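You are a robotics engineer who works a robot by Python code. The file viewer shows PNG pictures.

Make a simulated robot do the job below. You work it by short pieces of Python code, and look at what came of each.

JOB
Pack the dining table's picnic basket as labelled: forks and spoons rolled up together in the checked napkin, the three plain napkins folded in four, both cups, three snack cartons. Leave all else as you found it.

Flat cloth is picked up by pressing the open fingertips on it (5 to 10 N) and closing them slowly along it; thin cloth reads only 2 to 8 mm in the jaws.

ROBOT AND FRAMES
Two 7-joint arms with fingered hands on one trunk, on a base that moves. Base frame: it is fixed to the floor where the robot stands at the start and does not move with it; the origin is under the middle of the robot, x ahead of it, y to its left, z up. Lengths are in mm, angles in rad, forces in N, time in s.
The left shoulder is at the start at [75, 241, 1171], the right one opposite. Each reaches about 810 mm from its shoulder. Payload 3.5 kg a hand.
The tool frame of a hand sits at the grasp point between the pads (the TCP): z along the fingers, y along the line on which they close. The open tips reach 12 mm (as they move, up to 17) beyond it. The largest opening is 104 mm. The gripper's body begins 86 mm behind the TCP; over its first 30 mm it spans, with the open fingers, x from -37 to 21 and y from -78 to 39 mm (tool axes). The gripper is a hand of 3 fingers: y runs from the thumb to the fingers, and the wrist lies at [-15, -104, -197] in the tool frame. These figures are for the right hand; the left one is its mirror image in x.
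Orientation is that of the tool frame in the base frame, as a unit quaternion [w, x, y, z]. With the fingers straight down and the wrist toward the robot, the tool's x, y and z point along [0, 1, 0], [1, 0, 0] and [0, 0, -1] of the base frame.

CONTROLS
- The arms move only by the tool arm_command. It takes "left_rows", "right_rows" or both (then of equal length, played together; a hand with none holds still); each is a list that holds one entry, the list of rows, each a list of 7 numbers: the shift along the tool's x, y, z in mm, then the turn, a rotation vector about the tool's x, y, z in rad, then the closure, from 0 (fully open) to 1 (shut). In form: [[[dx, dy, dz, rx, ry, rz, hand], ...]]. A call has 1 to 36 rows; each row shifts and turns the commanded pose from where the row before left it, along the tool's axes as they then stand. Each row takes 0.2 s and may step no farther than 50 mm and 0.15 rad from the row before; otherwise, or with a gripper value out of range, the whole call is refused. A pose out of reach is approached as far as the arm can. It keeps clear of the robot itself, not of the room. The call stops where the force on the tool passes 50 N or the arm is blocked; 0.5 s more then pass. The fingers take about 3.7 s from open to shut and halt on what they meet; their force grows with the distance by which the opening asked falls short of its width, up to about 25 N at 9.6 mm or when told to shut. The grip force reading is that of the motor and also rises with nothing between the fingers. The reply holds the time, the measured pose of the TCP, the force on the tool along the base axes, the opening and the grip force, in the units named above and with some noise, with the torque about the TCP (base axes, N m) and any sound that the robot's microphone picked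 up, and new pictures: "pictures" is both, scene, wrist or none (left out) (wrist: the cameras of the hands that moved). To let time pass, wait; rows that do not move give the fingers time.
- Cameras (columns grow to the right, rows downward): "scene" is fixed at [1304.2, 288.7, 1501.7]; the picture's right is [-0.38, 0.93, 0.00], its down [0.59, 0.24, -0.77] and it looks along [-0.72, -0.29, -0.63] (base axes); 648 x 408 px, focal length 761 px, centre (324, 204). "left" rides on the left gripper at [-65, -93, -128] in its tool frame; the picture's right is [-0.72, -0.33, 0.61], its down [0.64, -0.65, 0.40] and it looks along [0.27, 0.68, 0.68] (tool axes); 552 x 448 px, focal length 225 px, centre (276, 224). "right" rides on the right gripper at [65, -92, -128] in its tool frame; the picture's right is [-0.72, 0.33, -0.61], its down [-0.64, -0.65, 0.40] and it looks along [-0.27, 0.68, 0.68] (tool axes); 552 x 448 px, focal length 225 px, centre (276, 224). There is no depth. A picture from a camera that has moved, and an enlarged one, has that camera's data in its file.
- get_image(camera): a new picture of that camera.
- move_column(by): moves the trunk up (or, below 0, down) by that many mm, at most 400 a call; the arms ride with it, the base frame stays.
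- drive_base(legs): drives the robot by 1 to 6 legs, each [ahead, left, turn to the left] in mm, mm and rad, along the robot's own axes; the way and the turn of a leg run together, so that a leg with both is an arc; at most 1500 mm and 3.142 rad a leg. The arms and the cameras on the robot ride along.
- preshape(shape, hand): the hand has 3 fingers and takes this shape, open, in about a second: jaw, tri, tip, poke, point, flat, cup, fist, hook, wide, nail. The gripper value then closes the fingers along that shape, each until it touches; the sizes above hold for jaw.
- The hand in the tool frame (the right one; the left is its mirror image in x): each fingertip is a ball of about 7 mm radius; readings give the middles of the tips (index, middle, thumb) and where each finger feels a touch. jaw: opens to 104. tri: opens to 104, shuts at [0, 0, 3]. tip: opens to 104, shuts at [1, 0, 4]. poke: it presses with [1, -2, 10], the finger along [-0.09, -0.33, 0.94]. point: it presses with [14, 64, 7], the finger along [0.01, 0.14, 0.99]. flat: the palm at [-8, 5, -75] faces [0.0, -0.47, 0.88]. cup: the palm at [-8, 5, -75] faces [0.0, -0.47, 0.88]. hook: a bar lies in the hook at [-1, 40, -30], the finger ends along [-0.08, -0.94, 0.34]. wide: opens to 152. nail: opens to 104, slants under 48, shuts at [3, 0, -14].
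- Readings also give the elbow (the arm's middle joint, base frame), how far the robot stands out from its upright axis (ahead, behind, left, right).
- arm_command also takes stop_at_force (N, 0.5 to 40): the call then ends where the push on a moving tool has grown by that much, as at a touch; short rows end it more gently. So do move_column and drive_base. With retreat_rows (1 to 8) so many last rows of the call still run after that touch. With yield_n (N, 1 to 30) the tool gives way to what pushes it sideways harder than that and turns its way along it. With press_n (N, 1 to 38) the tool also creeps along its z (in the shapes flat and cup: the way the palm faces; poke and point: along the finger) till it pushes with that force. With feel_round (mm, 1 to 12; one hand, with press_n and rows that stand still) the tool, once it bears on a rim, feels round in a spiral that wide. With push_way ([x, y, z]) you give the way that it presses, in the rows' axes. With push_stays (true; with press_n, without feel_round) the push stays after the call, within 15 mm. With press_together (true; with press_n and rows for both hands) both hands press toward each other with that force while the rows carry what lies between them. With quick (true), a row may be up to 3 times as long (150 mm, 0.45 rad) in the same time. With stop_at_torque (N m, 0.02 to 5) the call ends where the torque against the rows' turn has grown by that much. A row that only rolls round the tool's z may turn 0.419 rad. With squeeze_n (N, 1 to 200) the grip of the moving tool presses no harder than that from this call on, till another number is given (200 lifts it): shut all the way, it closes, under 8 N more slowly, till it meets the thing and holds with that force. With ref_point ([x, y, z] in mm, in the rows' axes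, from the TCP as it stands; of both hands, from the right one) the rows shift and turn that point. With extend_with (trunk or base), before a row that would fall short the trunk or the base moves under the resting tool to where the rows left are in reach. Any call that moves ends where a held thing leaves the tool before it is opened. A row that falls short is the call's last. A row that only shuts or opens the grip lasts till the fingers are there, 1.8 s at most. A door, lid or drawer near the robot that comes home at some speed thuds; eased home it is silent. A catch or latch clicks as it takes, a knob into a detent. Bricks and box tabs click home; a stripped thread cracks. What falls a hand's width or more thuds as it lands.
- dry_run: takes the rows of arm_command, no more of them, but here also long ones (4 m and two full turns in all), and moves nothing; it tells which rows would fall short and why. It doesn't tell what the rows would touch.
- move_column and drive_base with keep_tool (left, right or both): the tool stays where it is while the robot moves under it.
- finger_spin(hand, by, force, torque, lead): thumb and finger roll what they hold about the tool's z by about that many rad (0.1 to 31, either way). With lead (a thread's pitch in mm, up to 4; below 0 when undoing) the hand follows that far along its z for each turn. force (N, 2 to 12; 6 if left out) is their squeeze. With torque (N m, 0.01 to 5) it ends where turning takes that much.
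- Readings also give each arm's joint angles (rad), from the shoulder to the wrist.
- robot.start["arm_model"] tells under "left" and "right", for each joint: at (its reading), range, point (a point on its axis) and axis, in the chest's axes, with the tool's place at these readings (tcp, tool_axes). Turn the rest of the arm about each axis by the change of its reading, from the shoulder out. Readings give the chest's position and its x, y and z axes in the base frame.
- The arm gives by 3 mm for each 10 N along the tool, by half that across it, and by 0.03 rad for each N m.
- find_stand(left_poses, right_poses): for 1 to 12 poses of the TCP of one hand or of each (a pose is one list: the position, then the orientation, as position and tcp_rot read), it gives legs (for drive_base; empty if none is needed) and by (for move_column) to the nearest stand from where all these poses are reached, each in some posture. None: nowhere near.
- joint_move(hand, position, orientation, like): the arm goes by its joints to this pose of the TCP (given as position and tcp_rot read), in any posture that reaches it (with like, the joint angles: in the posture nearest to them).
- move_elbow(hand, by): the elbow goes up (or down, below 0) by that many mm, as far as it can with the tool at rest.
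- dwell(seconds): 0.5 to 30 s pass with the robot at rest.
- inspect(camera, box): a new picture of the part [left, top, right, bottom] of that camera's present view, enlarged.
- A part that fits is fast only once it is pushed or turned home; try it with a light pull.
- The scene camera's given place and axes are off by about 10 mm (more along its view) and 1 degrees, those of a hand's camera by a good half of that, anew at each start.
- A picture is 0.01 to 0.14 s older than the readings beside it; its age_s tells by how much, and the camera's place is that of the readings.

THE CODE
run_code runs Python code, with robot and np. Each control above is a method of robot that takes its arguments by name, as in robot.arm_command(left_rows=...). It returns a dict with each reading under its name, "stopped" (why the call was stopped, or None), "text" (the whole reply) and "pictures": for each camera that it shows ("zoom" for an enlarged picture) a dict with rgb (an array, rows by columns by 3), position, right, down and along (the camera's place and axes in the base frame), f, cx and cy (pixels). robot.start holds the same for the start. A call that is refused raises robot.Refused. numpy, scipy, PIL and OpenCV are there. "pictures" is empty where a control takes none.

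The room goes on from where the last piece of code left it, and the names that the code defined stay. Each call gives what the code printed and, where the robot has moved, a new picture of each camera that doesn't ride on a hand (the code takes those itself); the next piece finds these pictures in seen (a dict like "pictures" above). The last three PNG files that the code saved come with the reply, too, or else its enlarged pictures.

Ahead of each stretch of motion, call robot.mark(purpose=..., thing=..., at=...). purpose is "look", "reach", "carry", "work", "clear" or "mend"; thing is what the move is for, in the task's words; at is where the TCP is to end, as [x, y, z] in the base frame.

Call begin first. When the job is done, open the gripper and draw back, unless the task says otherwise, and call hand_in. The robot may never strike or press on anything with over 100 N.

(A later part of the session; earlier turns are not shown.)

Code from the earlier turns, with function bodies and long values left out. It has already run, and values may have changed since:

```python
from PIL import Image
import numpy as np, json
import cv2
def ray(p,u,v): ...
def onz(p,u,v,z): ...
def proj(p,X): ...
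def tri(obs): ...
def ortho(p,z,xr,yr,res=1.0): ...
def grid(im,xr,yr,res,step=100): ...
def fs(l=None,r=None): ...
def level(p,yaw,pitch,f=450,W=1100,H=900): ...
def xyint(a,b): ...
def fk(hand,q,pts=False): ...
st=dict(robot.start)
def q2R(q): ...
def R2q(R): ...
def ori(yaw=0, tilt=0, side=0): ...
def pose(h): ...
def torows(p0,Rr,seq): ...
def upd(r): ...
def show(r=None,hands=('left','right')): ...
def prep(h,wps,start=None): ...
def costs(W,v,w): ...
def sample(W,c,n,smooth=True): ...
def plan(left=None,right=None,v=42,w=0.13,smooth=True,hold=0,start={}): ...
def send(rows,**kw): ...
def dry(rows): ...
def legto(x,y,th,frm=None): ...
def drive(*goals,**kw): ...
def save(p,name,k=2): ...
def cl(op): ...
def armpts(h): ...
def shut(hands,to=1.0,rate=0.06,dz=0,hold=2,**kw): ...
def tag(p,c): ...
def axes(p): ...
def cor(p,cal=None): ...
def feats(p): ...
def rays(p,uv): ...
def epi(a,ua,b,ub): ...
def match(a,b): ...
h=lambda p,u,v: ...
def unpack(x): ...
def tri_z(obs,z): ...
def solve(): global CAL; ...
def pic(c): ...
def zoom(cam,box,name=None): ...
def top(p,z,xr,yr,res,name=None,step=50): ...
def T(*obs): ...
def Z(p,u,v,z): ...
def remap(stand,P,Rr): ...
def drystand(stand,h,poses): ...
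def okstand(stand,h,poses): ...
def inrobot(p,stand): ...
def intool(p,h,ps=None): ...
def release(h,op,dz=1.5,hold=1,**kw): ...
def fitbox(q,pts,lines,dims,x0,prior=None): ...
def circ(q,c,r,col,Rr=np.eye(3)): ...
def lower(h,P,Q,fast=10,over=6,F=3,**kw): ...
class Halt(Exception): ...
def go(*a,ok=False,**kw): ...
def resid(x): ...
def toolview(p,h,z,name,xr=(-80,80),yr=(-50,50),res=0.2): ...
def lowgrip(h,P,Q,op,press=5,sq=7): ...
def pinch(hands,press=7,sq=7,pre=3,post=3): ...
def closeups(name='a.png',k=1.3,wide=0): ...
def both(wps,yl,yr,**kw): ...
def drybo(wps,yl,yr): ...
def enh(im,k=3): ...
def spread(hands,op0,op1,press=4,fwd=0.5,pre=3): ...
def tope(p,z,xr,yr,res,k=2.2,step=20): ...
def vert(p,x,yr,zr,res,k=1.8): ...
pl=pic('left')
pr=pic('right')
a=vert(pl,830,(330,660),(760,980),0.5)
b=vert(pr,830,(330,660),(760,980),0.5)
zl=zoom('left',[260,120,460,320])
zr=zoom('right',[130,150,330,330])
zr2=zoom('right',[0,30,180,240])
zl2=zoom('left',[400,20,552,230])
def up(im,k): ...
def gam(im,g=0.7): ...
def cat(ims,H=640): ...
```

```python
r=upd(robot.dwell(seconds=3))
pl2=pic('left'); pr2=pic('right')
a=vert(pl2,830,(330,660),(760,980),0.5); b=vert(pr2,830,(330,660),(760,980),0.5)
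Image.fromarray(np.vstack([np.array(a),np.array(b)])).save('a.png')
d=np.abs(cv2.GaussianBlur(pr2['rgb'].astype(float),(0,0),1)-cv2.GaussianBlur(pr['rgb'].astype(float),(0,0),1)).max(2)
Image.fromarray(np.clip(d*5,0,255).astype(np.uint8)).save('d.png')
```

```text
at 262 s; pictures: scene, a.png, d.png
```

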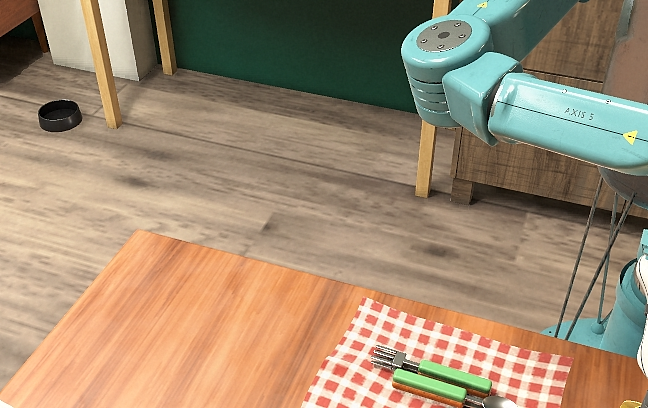

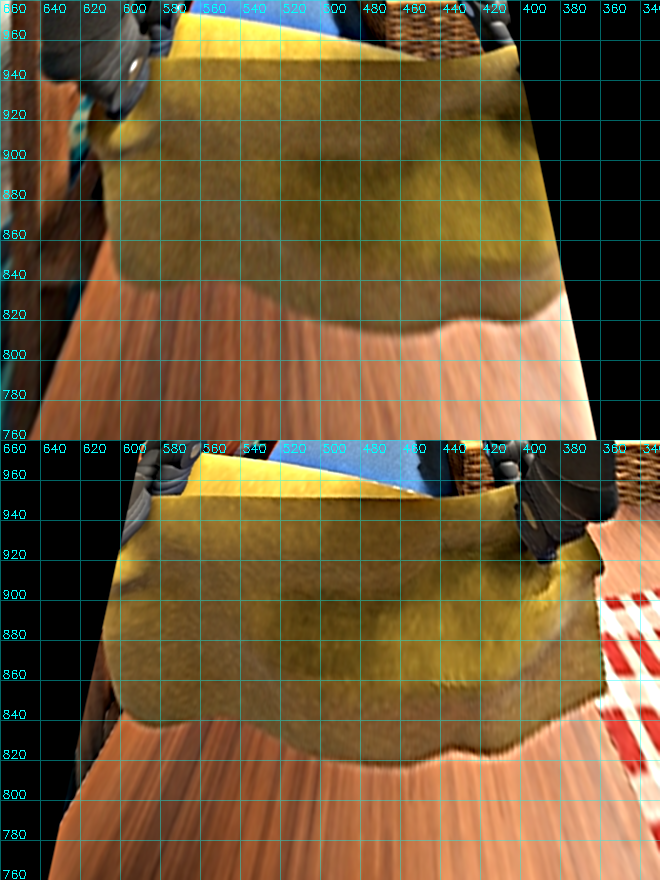

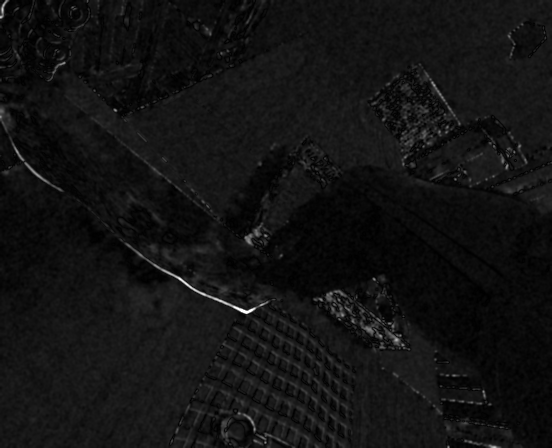

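```python
for wps in ([(828,915,10),(795,880,20),(735,835,30),(680,795,35),(660,788,35)],
            [(870,915,10),(840,880,20),(780,835,30),(725,795,35),(705,788,35)],
            [(828,915,10),(795,880,15),(735,835,20),(680,795,25),(660,788,25)]):
    print(drybo(wps,592.6,398))
```

```text
every row is in reach
every row is in reach
every row is in reach
at 262 s; pictures: scene
```

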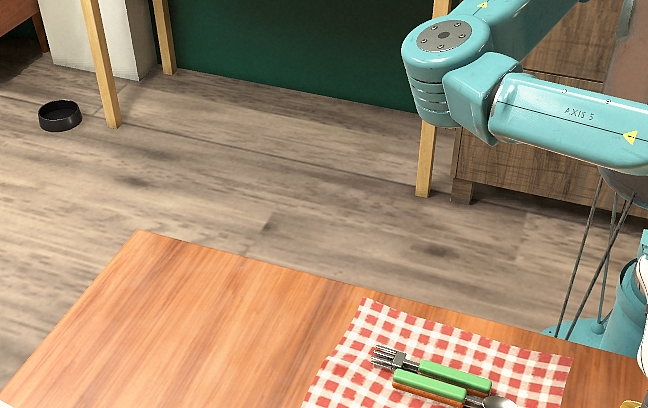

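```python
robot.mark(purpose='work',thing='yellow napkin',at=[665,495,790])
r=both([(850,918,10),(815,885,20),(750,838,30),(690,798,35),(665,790,35)],592.6,398,v=18,hold=1,squeeze_n=12)
pl=pic('left'); pr=pic('right')
save(pl,'l.png',2); save(pr,'r.png',2)
a=tope(pl,771,(600,840),(330,660),0.5); b=tope(pr,771,(600,840),(330,660),0.5)
Image.fromarray(np.vstack([a,b])).save('a.png')
```

```text
* left joints allow a turn about the tool's z of : [2.094, -1.745]
 * right joints allow a turn about the tool's z of : [1.571, -2.094]
L p [665.5, 593.4, 789.6] z [ 0.57  0.   -0.82] y [ 0.82 -0.    0.57] F [2.6, -6.0, -1.5] op 0.0 gf 11.7 elb [527.0, 859.0, 1000.0] q [1.1, 0.5, -2.08, 2.07, -0.52, -1.74, 1.97]
R p [665.0, 397.9, 790.4] z [ 0.58  0.   -0.82] y [0.82 0.   0.58] F [0.8, 2.6, -2.4] op 0.0 gf 11.9 elb [474.0, 111.0, 959.0] q [0.82, 0.58, -1.76, 2.08, -0.69, -1.6, 1.74]
base [237.3, 493.0, 0.007] chest [292.5, 493.9, 1175.6] [ 0.988  0.003 -0.153] t 266.2
at 266 s; pictures: scene, l.png, r.png, a.png
```

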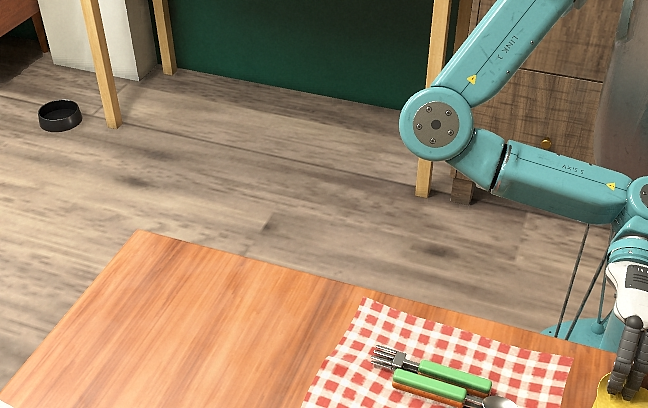

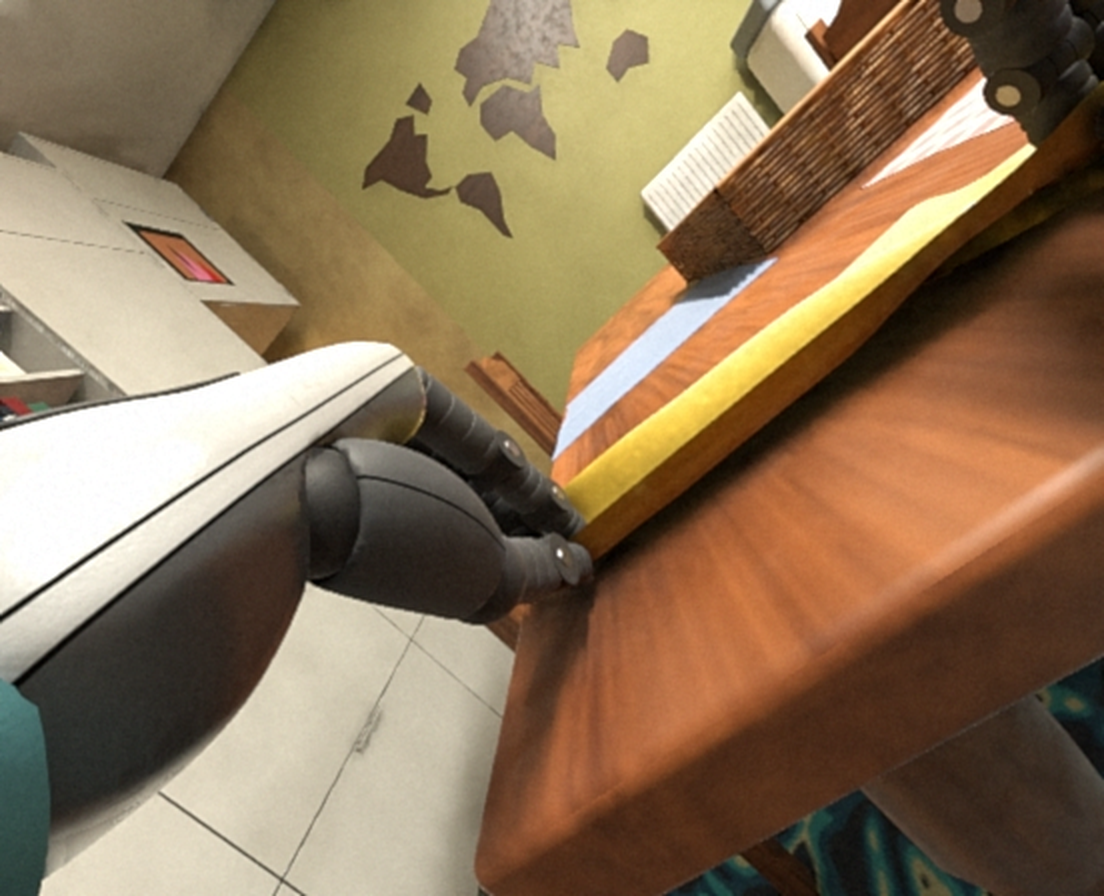

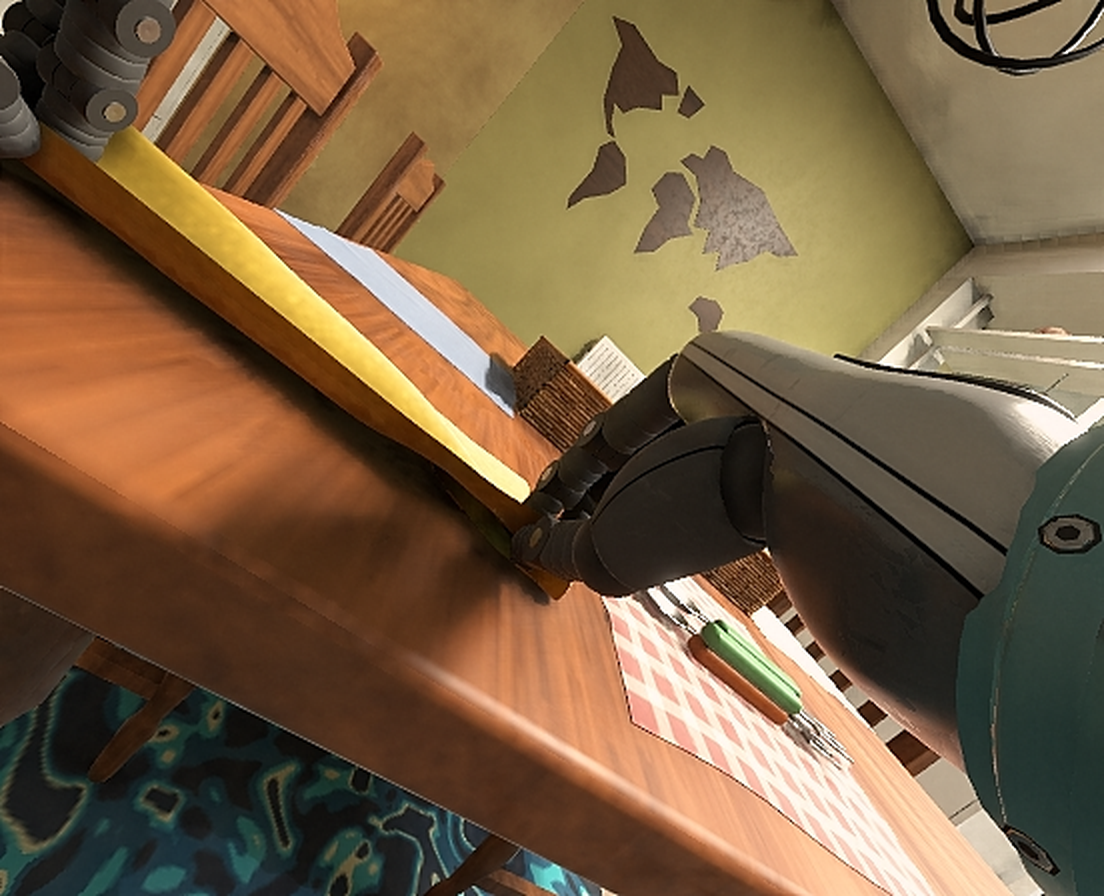

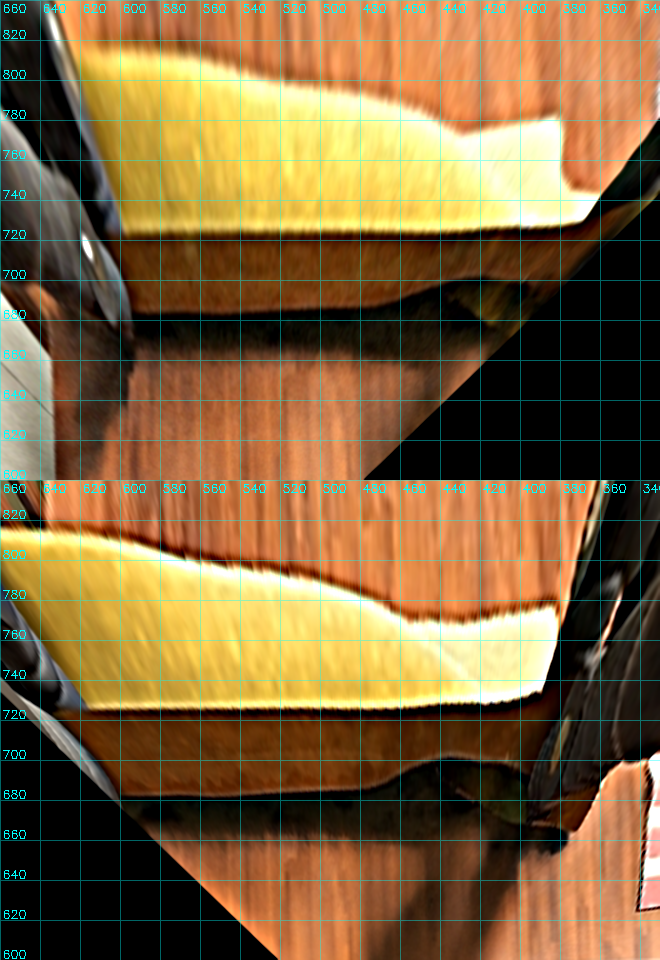

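```python
robot.mark(purpose='clear',thing='yellow napkin',at=[680,495,930])
rows={}
for hh in ('left','right'):
    d=pose(hh)[1].T@np.array([0,0,3.5]); rows[hh]=[[*map(float,d),0,0,0,cl(26)],[0,0,0,0,0,0,cl(26)]]
r=send(rows);show(r,('left','right'))
r=go(left=[([640,593,808],ori(0,33)),([650,600,870],ori(0,10)),([700,620,930],ori(0,-15))],
     right=[([640,398,808],ori(0,33)),([650,398,870],ori(5,10)),([700,400,930],ori(20,-15))],v=30)
pl=pic('left'); pr=pic('right')
save(pl,'l.png',2); save(pr,'r.png',2)
a=tope(pl,772,(600,840),(330,660),0.5); b=tope(pr,772,(600,840),(330,660),0.5)
Image.fromarray(np.vstack([a,b])).save('a.png')
```

```text
* left_touch : [None, None, [-3.7, -22.8, 12.4]]
 * right_touch : [None, None, [3.8, -24.4, 11.5]]
 * left joints allow a turn about the tool's z of : [2.094, -1.571]
 * right joints allow a turn about the tool's z of : [1.571, -2.094]
L p [665.7, 593.5, 792.8] z [ 0.57  0.   -0.82] y [ 0.82 -0.    0.57] F [2.7, -4.0, -0.6] op 23.8 gf 0.0 elb [528.0, 860.0, 1002.0] q [1.11, 0.51, -2.07, 2.08, -0.52, -1.75, 1.96]
R p [665.2, 397.6, 793.3] z [ 0.58 -0.   -0.82] y [0.82 0.   0.58] F [0.7, 0.3, -1.7] op 25.8 gf 0.1 elb [475.0, 110.0, 960.0] q [0.82, 0.59, -1.75, 2.08, -0.68, -1.61, 1.74]
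base [237.3, 493.0, 0.007] chest [292.5, 493.9, 1175.6] [ 0.988  0.003 -0.153] t 267.1
 * left joints allow a turn about the tool's z of : [3.665, -2.443]
 * right joints allow a turn about the tool's z of : [2.618, -2.618]
L p [699.3, 619.9, 929.9] z [-0.25  0.   -0.97] y [ 0.97 -0.   -0.25] F [-0.4, 0.8, 0.4] op 27.5 gf 0.2 elb [560.0, 899.0, 1119.0] q [1.49, 0.66, -1.39, 2.04, 1.05, -1.6, 1.32]
R p [700.4, 399.8, 930.2] z [-0.25 -0.08 -0.97] y [ 0.91  0.33 -0.26] F [0.4, -1.4, -0.7] op 27.2 gf 0.1 elb [565.0, 113.0, 1080.0] q [1.33, 0.57, -1.19, 1.99, 1.02, -1.61, 0.92]
base [237.3, 493.0, 0.007] chest [292.6, 493.8, 1175.4] [ 0.988  0.003 -0.153] t 269.9
at 270 s; pictures: scene, l.png, r.png, a.png
```

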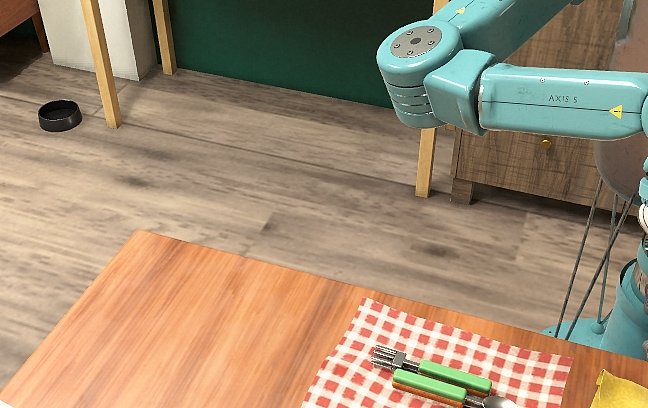

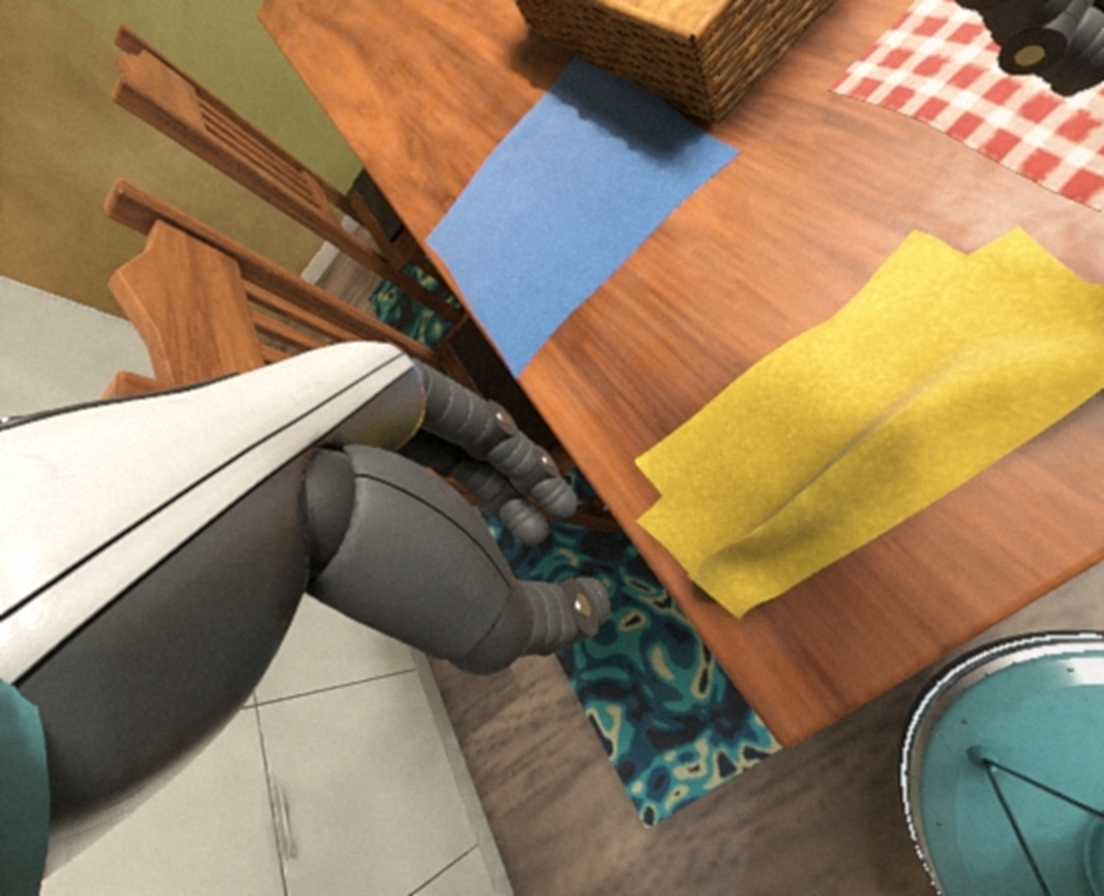

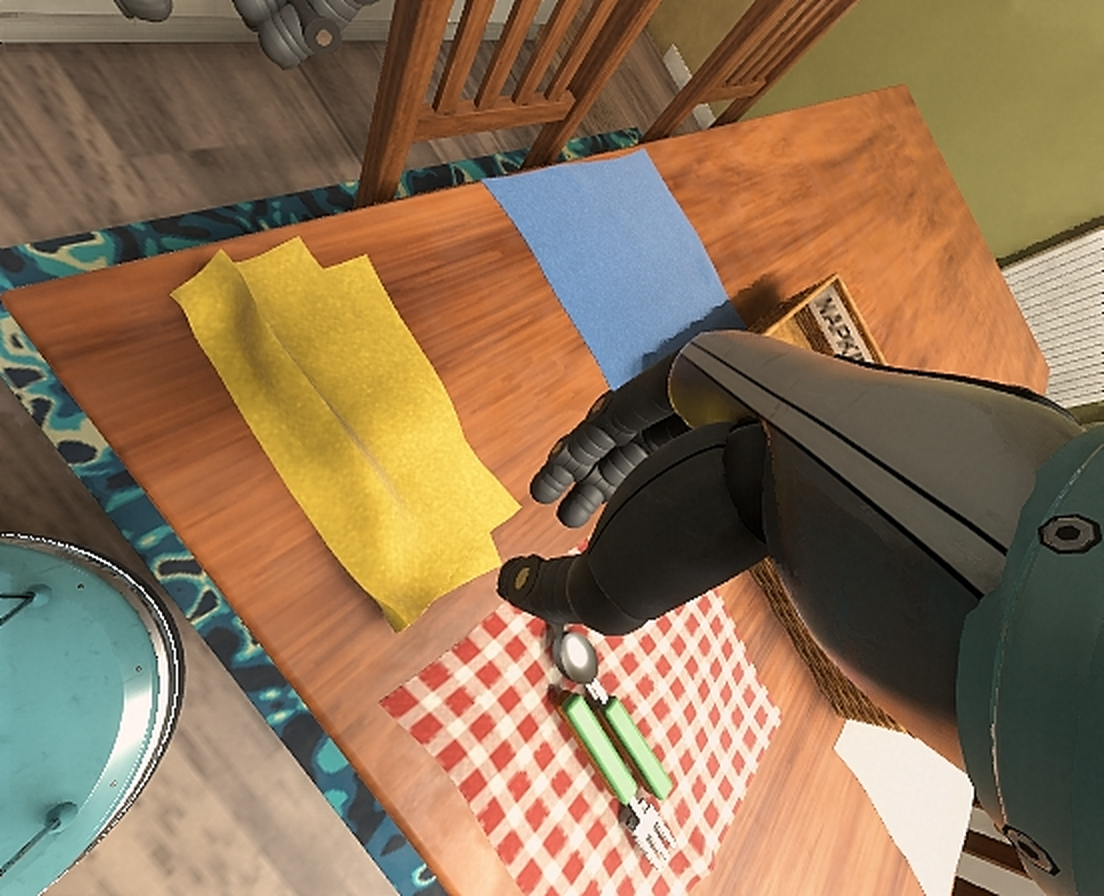

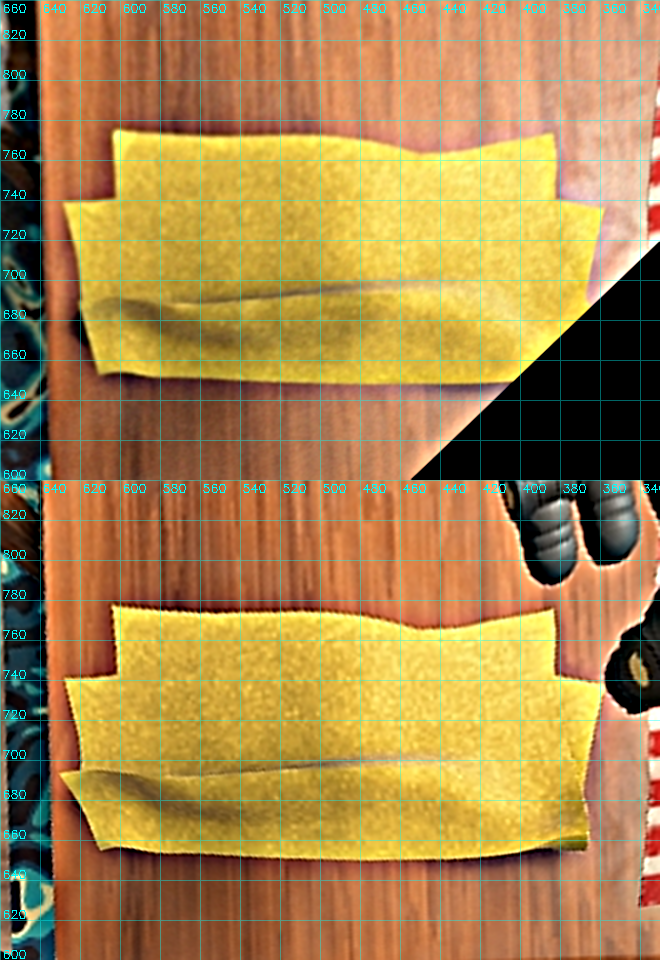

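```python
zl=zoom('left',[305,210,405,315]); zl2=zoom('left',[430,100,552,222]); zr=zoom('right',[75,105,205,215]); zr2=zoom('right',[160,215,275,325])
Image.fromarray(cat([enh(zl['rgb'],2.5),enh(zr['rgb'],2.5)],700)).save('l.png')
Image.fromarray(cat([enh(zl2['rgb'],2.5),enh(zr2['rgb'],2.5)],700)).save('r.png')
zs=zoom('scene',[570,345,648,408]);Image.fromarray(enh(zs['rgb'],2)).save('s.png')
```

```text
at 270 s; pictures: l.png, r.png, s.png
```

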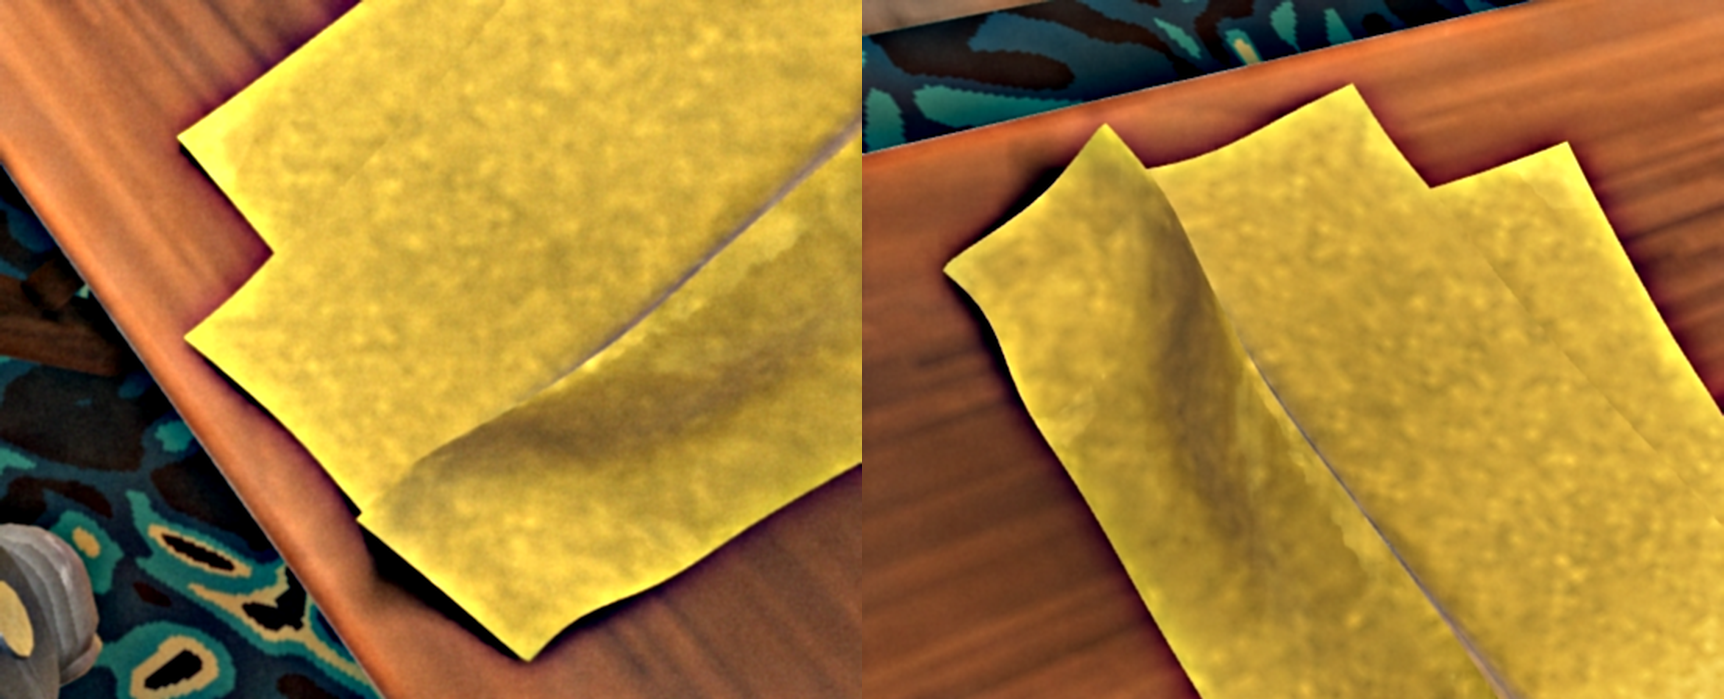

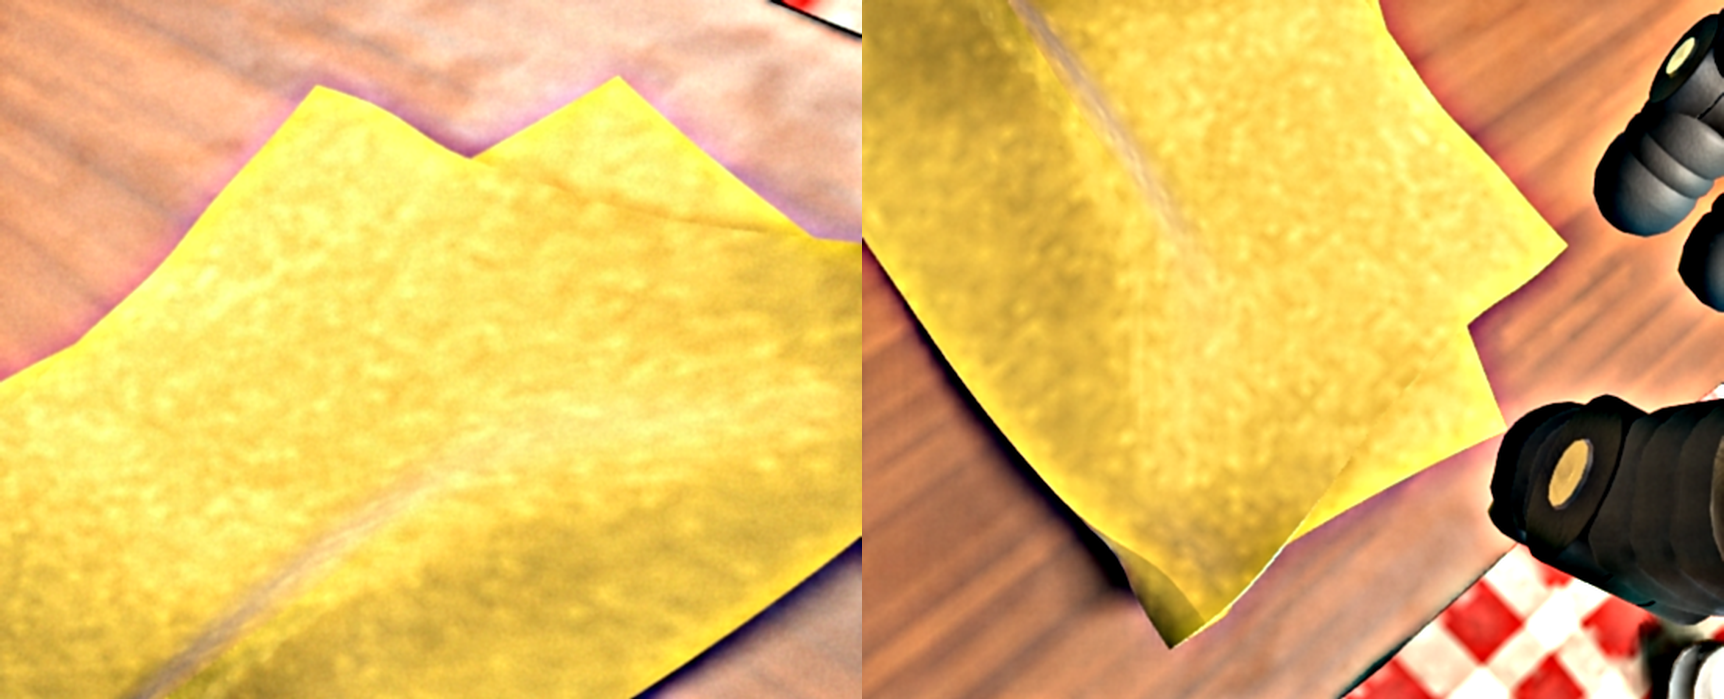

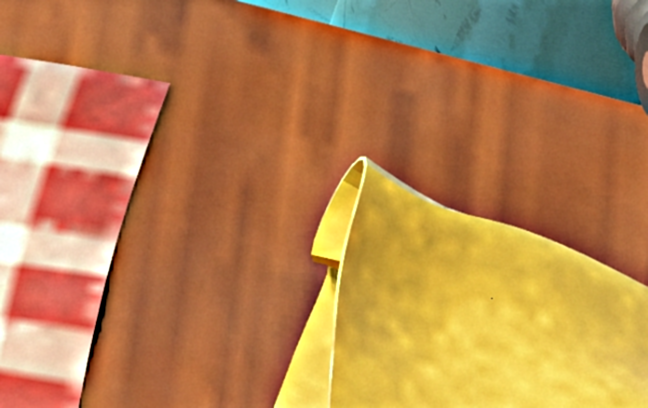

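```python
print(zl['rgb'].shape,zr['rgb'].shape,zl2['rgb'].shape,zr2['rgb'].shape)
kl=700/zl['rgb'].shape[0];kr=700/zr['rgb'].shape[0];wl=int(zl['rgb'].shape[1]*kl)
def L(u,v): return (zl,u/kl,v/kl)
def Rr_(u,v): return (zr,(u-wl)/kr,v/kr)
P={}
for n,a,b in [('fold',(529,661),(944,270)),('apex',(358,519),(1107,124)),('top',(184,337),(1353,84)),('low',(178,137),(1567,142))]:
    P[n]=T(L(*a),Rr_(*b));print(n,P[n])
```

```text
(448, 552, 3) (448, 552, 3) (448, 552, 3) (448, 552, 3)
fold (array([654.1, 610. , 772.1]), [1.1, 1.1])
apex (array([686.8, 614.8, 797.3]), [1.1, 1.1])
top (array([740.3, 628.6, 770.5]), [0.9, 0.9])
low (array([775.4, 603.3, 772.9]), [0.9, 0.9])
at 270 s; pictures: none, as the robot has not moved
```

```python
zs=zoom('scene',[580,355,648,408]);zr3=zoom('right',[170,270,240,327])
Image.fromarray(up(gam(zs['rgb'],1.3),1.8)).save('s.png');Image.fromarray(up(enh(zr3['rgb'],2),1.8)).save('r.png')
print(zs['rgb'].shape,zr3['rgb'].shape, st['left_position'],st['right_position'])
```

```text
(408, 648, 3) (448, 552, 3) [699.3, 619.9, 929.9] [700.4, 399.8, 930.2]
at 270 s; pictures: s.png, r.png
```

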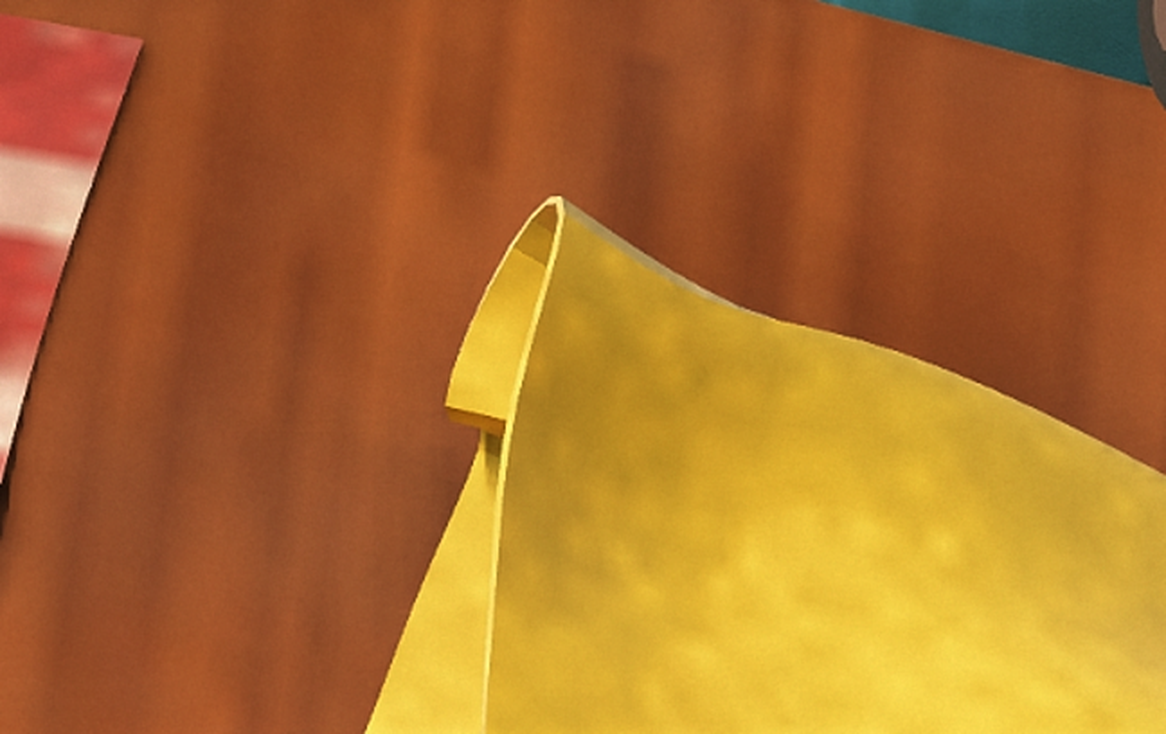

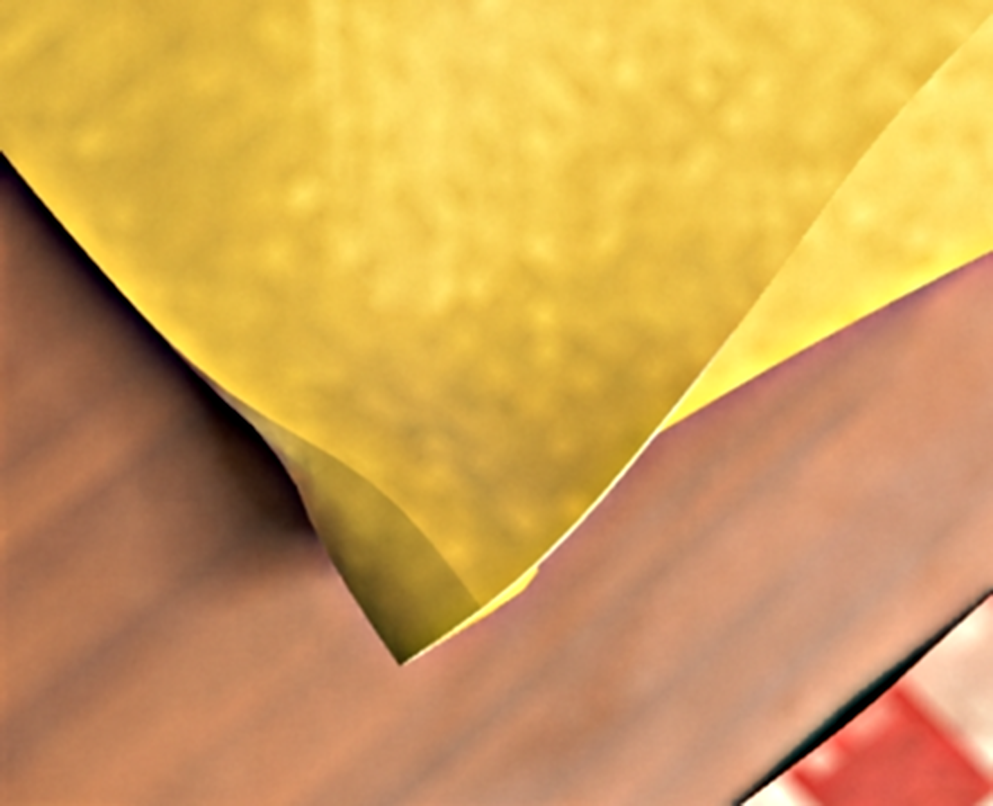

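```python
print('tip',T((zs,556/1.8,197/1.8),(zr3,402/1.8,663/1.8)))
print('L1',T((zs,447/1.8,406/1.8),(zr3,538/1.8,572/1.8)))
print('L1b',T((zs,447/1.8,406/1.8),(zr3,527/1.8,588/1.8)))
print('lower edge on table', Z(zs,482/1.8,432/1.8,770.5),Z(zs,366/1.8,732/1.8,770.5),Z(zr3,657/1.8,434/1.8,770.5),Z(zr3,990/1.8,252/1.8,770.5))
print('check corner',Z(zs,142/1.8,40/1.8,770.5),Z(pr,380/2,702/2,770.5))
k=700/448;w=int(552*k)
print('top right',T((zl2,317/k,86/k),(zr2,(1567-w)/k,245/k)),'low right',T((zl2,619/k,75/k),(zr2,(1506-w)/k,433/k)))
```

```text
tip (array([653.2, 371.9, 792.4]), [0.4, 0.4])
L1 (array([667.4, 367.6, 779.6]), [0.2, 0.2])
L1b (array([666.3, 367.3, 778.5]), [0.7, 0.7])
lower edge on table [661.3 371.8 770.5] [695.8 366.4 770.5] [683.9 368.5 770.5] [719.7 362.  770.5]
check corner [629.  339.7 770.5] [627.4 340.  770.5]
top right (array([773.6, 384.5, 773.2]), [0.7, 0.7]) low right (array([736.2, 357.7, 771.9]), [0.5, 0.5])
at 270 s; pictures: none, as the robot has not moved
```

```python
def straddle(th,fi,z):
    th=np.array(th,float);fi=np.array(fi,float);d=fi-th;Ld=np.linalg.norm(d);u=d/Ld;op=Ld-17.7
    c=th+u*(op/2+10.7)
    return np.array([c[0],c[1],z]),ori(np.degrees(np.arctan2(u[1],u[0])),0),cl(op)
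Pl,Ql,gl=straddle((661,603),(733,616),800)
print(Pl,gl)
robot.mark(purpose='mend',thing='yellow napkin',at=[658,380,790])
r=go(left=[(Pl+[0,0,50],Ql,gl),(Pl+[0,0,8],Ql,gl)],
     right=[([640,383,870],ori(0,20),cl(18)),([636,381,815],ori(0,40),cl(16))],v=30,hold=1)
pl=pic('left'); pr=pic('right')
zl,zr=closeups('a.png',1.5,wide=10)
zs=zoom('scene',[560,335,648,408]);save(zs,'s.png',1.5)
print(st['left_fingertips'],st['right_fingertips'])
```

```text
[698.82056254 609.82871268 800.        ] 0.4666903952369098
 * left joints allow a turn about the tool's z of : [1.222, -1.571]
 * right joints allow a turn about the tool's z of : [1.745, -5.411]
L p [698.7, 610.0, 807.9] z [-0.01 -0.   -1.  ] y [ 0.98  0.18 -0.01] F [0.6, -0.8, -0.1] op 54.7 gf 0.0 elb [546.0, 879.0, 1048.0] q [1.24, 0.59, -1.63, 2.04, 0.42, -1.54, 1.71]
R p [635.9, 380.9, 814.5] z [ 0.65  0.   -0.76] y [ 0.76 -0.    0.65] F [0.2, 0.4, -2.3] op 15.6 gf 0.0 elb [466.0, 97.0, 964.0] q [0.82, 0.64, -1.86, 2.18, -0.84, -1.72, 1.76]
base [237.3, 493.0, 0.007] chest [292.4, 493.9, 1176.2] [ 0.988  0.003 -0.152] t 272.5
[[-6.8, 35.8, 3.8], [11.0, 34.5, 3.5], [-0.4, -36.8, 2.2]] [[6.0, 16.0, 5.0], [-10.6, 14.2, 4.0], [0.4, -15.8, 2.2]]
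at 272 s; pictures: scene, a.png, s.png
```

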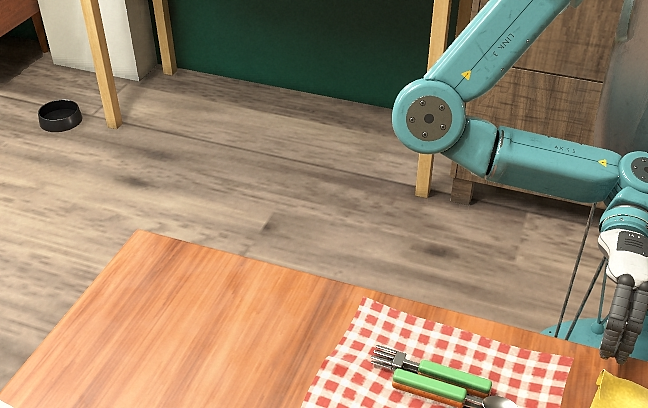

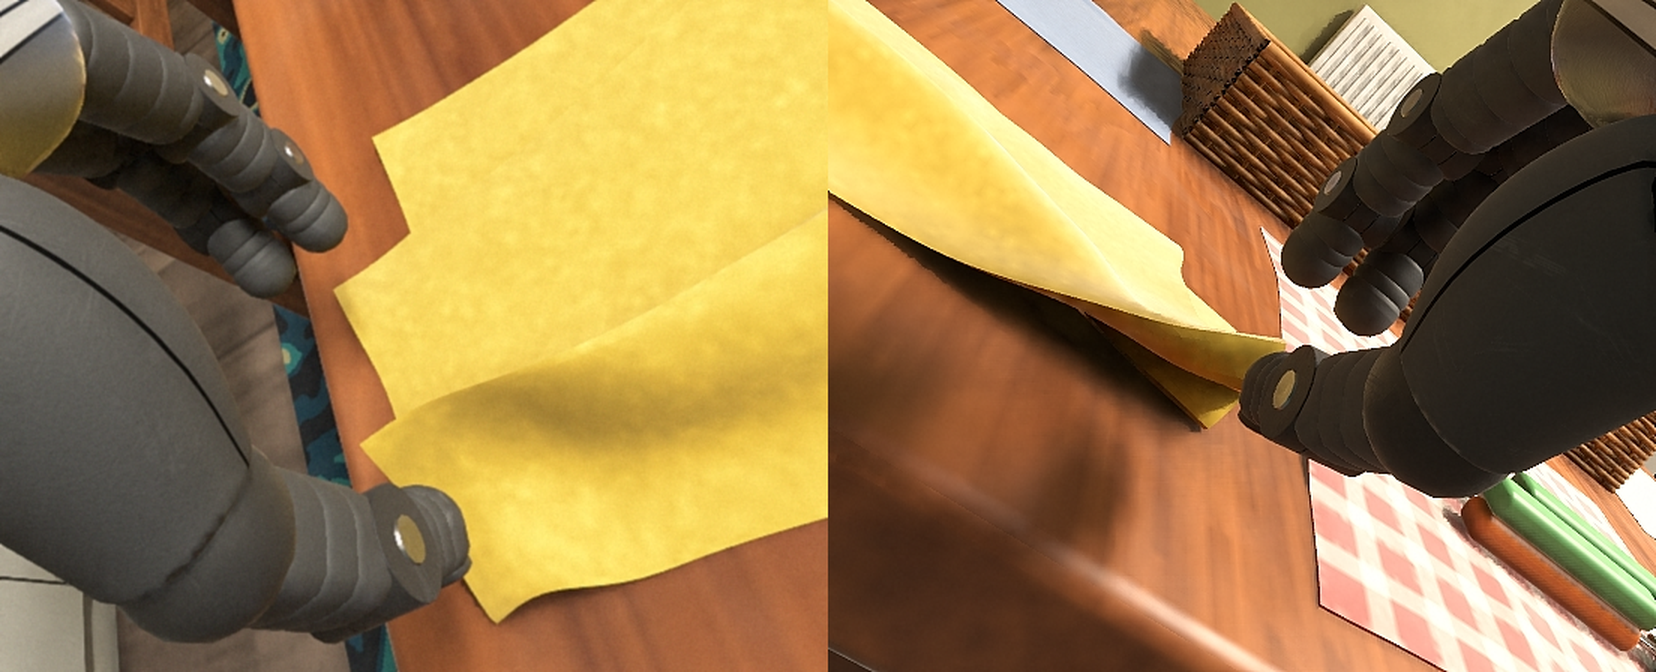

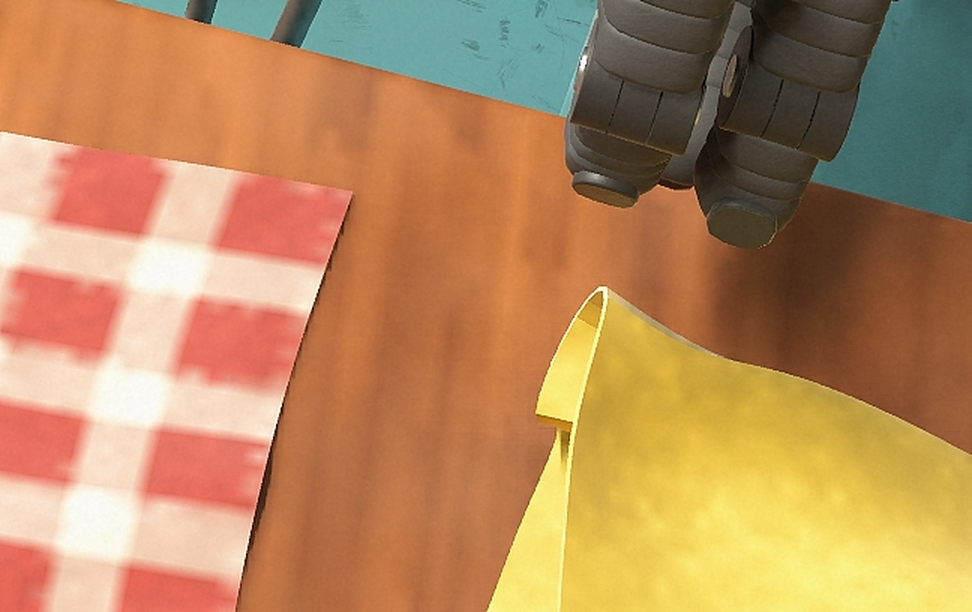

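```python
r=go(left=[(np.array([Pl[0],Pl[1],787]),Ql,gl)],right=[([656,380,791],ori(0,40),cl(16))],v=12)
r=send({'right':[[0,0,0,0,0,0,1.0]]*2},squeeze_n=12);show(r,['right'])
def slide_rows(hh,seq):
    # seq of (P,Q,grip) at the present height
    p,Rr=pose(hh);return torows(p,Rr,seq)
p0,Q0=pose('left')
seq=[(p0,Q0,gl)]*3
for t in np.linspace(0,1,8)[1:]:
    P_,Q_,g_=straddle((661,603),np.array([733,616])*(1-t)+np.array([768,608])*t,p0[2]); seq.append((P_,Q_,g_))
seq.append(seq[-1])
r=send({'left':slide_rows('left',seq)},press_n=6);show(r,['left']);print(r['stopped'],st['left_fingertips'])
pl=pic('left'); pr=pic('right')
zl,zr=closeups('a.png',1.5,wide=30)
```

```text
* right_touch : [None, None, [3.7, -19.0, 12.3]]
 * left joints allow a turn about the tool's z of : [1.222, -1.571]
 * right joints allow a turn about the tool's z of : [1.92, -5.411]
L p [698.8, 609.9, 787.0] z [ 0.  0. -1.] y [0.98 0.18 0.  ] F [0.7, -0.7, 0.3] op 54.7 gf 0.0 elb [544.0, 875.0, 1040.0] q [1.22, 0.57, -1.67, 2.0, 0.38, -1.51, 1.74]
R p [656.0, 379.6, 791.2] z [ 0.64 -0.   -0.77] y [ 0.77 -0.    0.64] F [0.1, 0.4, -1.6] op 15.6 gf 0.0 elb [468.0, 100.0, 963.0] q [0.82, 0.62, -1.83, 2.07, -0.81, -1.64, 1.82]
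base [237.3, 493.0, 0.007] chest [292.2, 493.9, 1176.5] [ 0.988  0.003 -0.152] t 274.0
 * left_mean force : [0.78, -0.53, 0.23]
 * right_mean force : [-0.01, 0.48, -1.92]
 * right joints allow a turn about the tool's z of : [1.92, -5.411]
R p [655.8, 379.6, 790.8] z [ 0.64 -0.01 -0.77] y [ 0.77 -0.    0.64] F [-0.3, 0.1, -2.1] op 0.0 gf 12.3 elb [468.0, 100.0, 963.0] q [0.81, 0.62, -1.83, 2.07, -0.81, -1.64, 1.82]
base [237.3, 493.0, 0.007] chest [292.3, 493.9, 1176.5] [ 0.988  0.003 -0.152] t 275.6
 * left joints allow a turn about the tool's z of : [1.047, -1.92]
L p [716.4, 604.8, 781.6] z [ 0.  0. -1.] y [1.   0.05 0.  ] F [-0.4, -0.7, 7.3] op 91.8 gf 10.8 elb [545.0, 878.0, 1045.0] q [1.24, 0.59, -1.68, 1.93, 0.38, -1.36, 1.6]
base [237.3, 493.0, 0.007] chest [291.8, 493.8, 1176.5] [ 0.988  0.003 -0.152] t 278.4
None [[-5.4, 48.8, 5.4], [10.7, 54.4, 3.4], [0.2, -52.3, 3.1]]
at 279 s; pictures: scene, a.png
```

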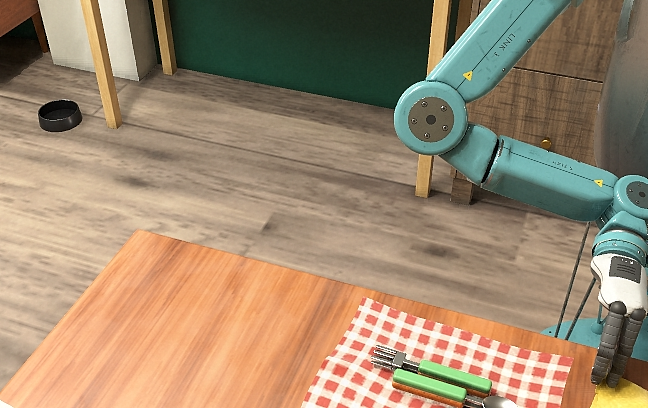

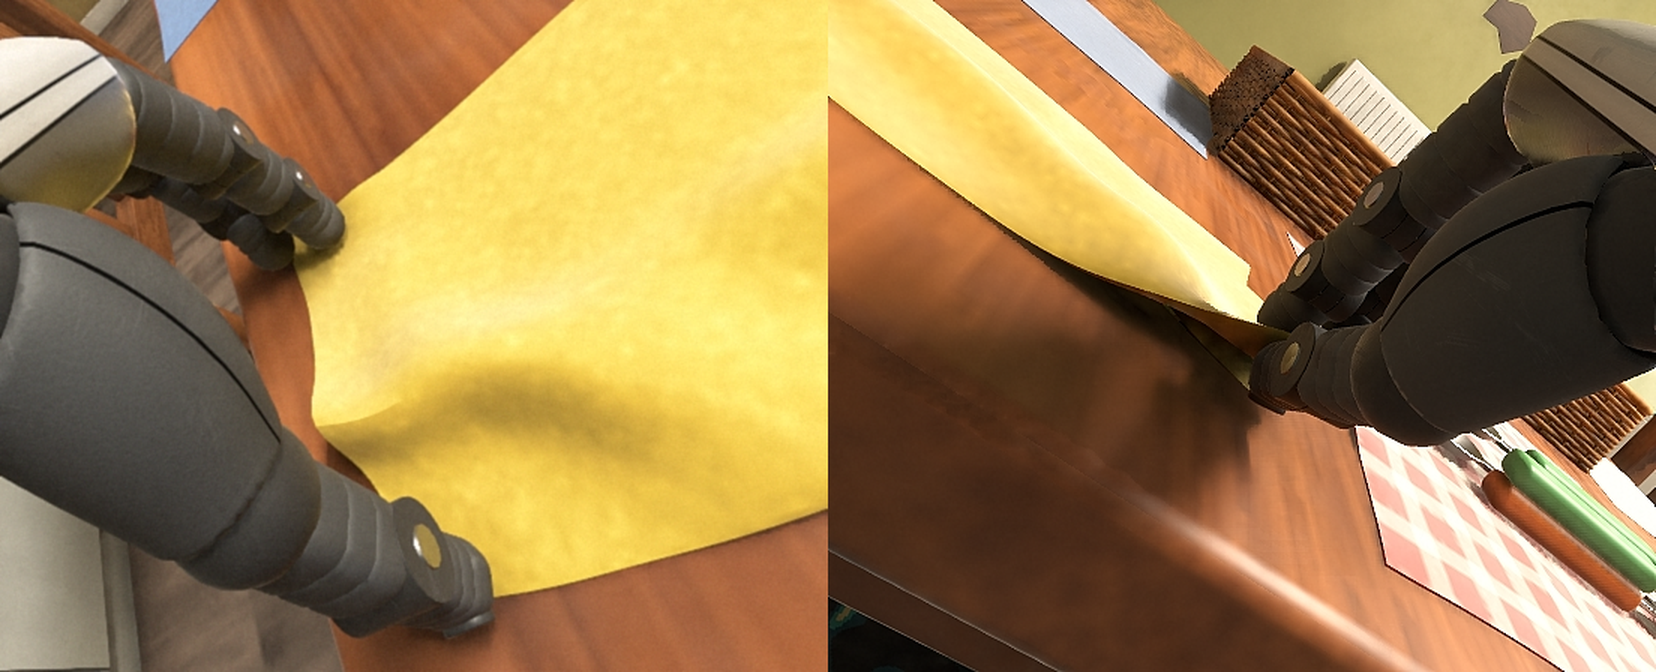

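```python
a=tope(pl,772,(620,820),(440,660),0.3,k=2.0)
Image.fromarray(a).save('a.png'); save(pl,'l.png',2); save(pr,'r.png',2)
print(st['left_touch'])
```

```text
[None, None, [-3.7, -22.8, 12.4]]
at 279 s; pictures: a.png, l.png, r.png
```

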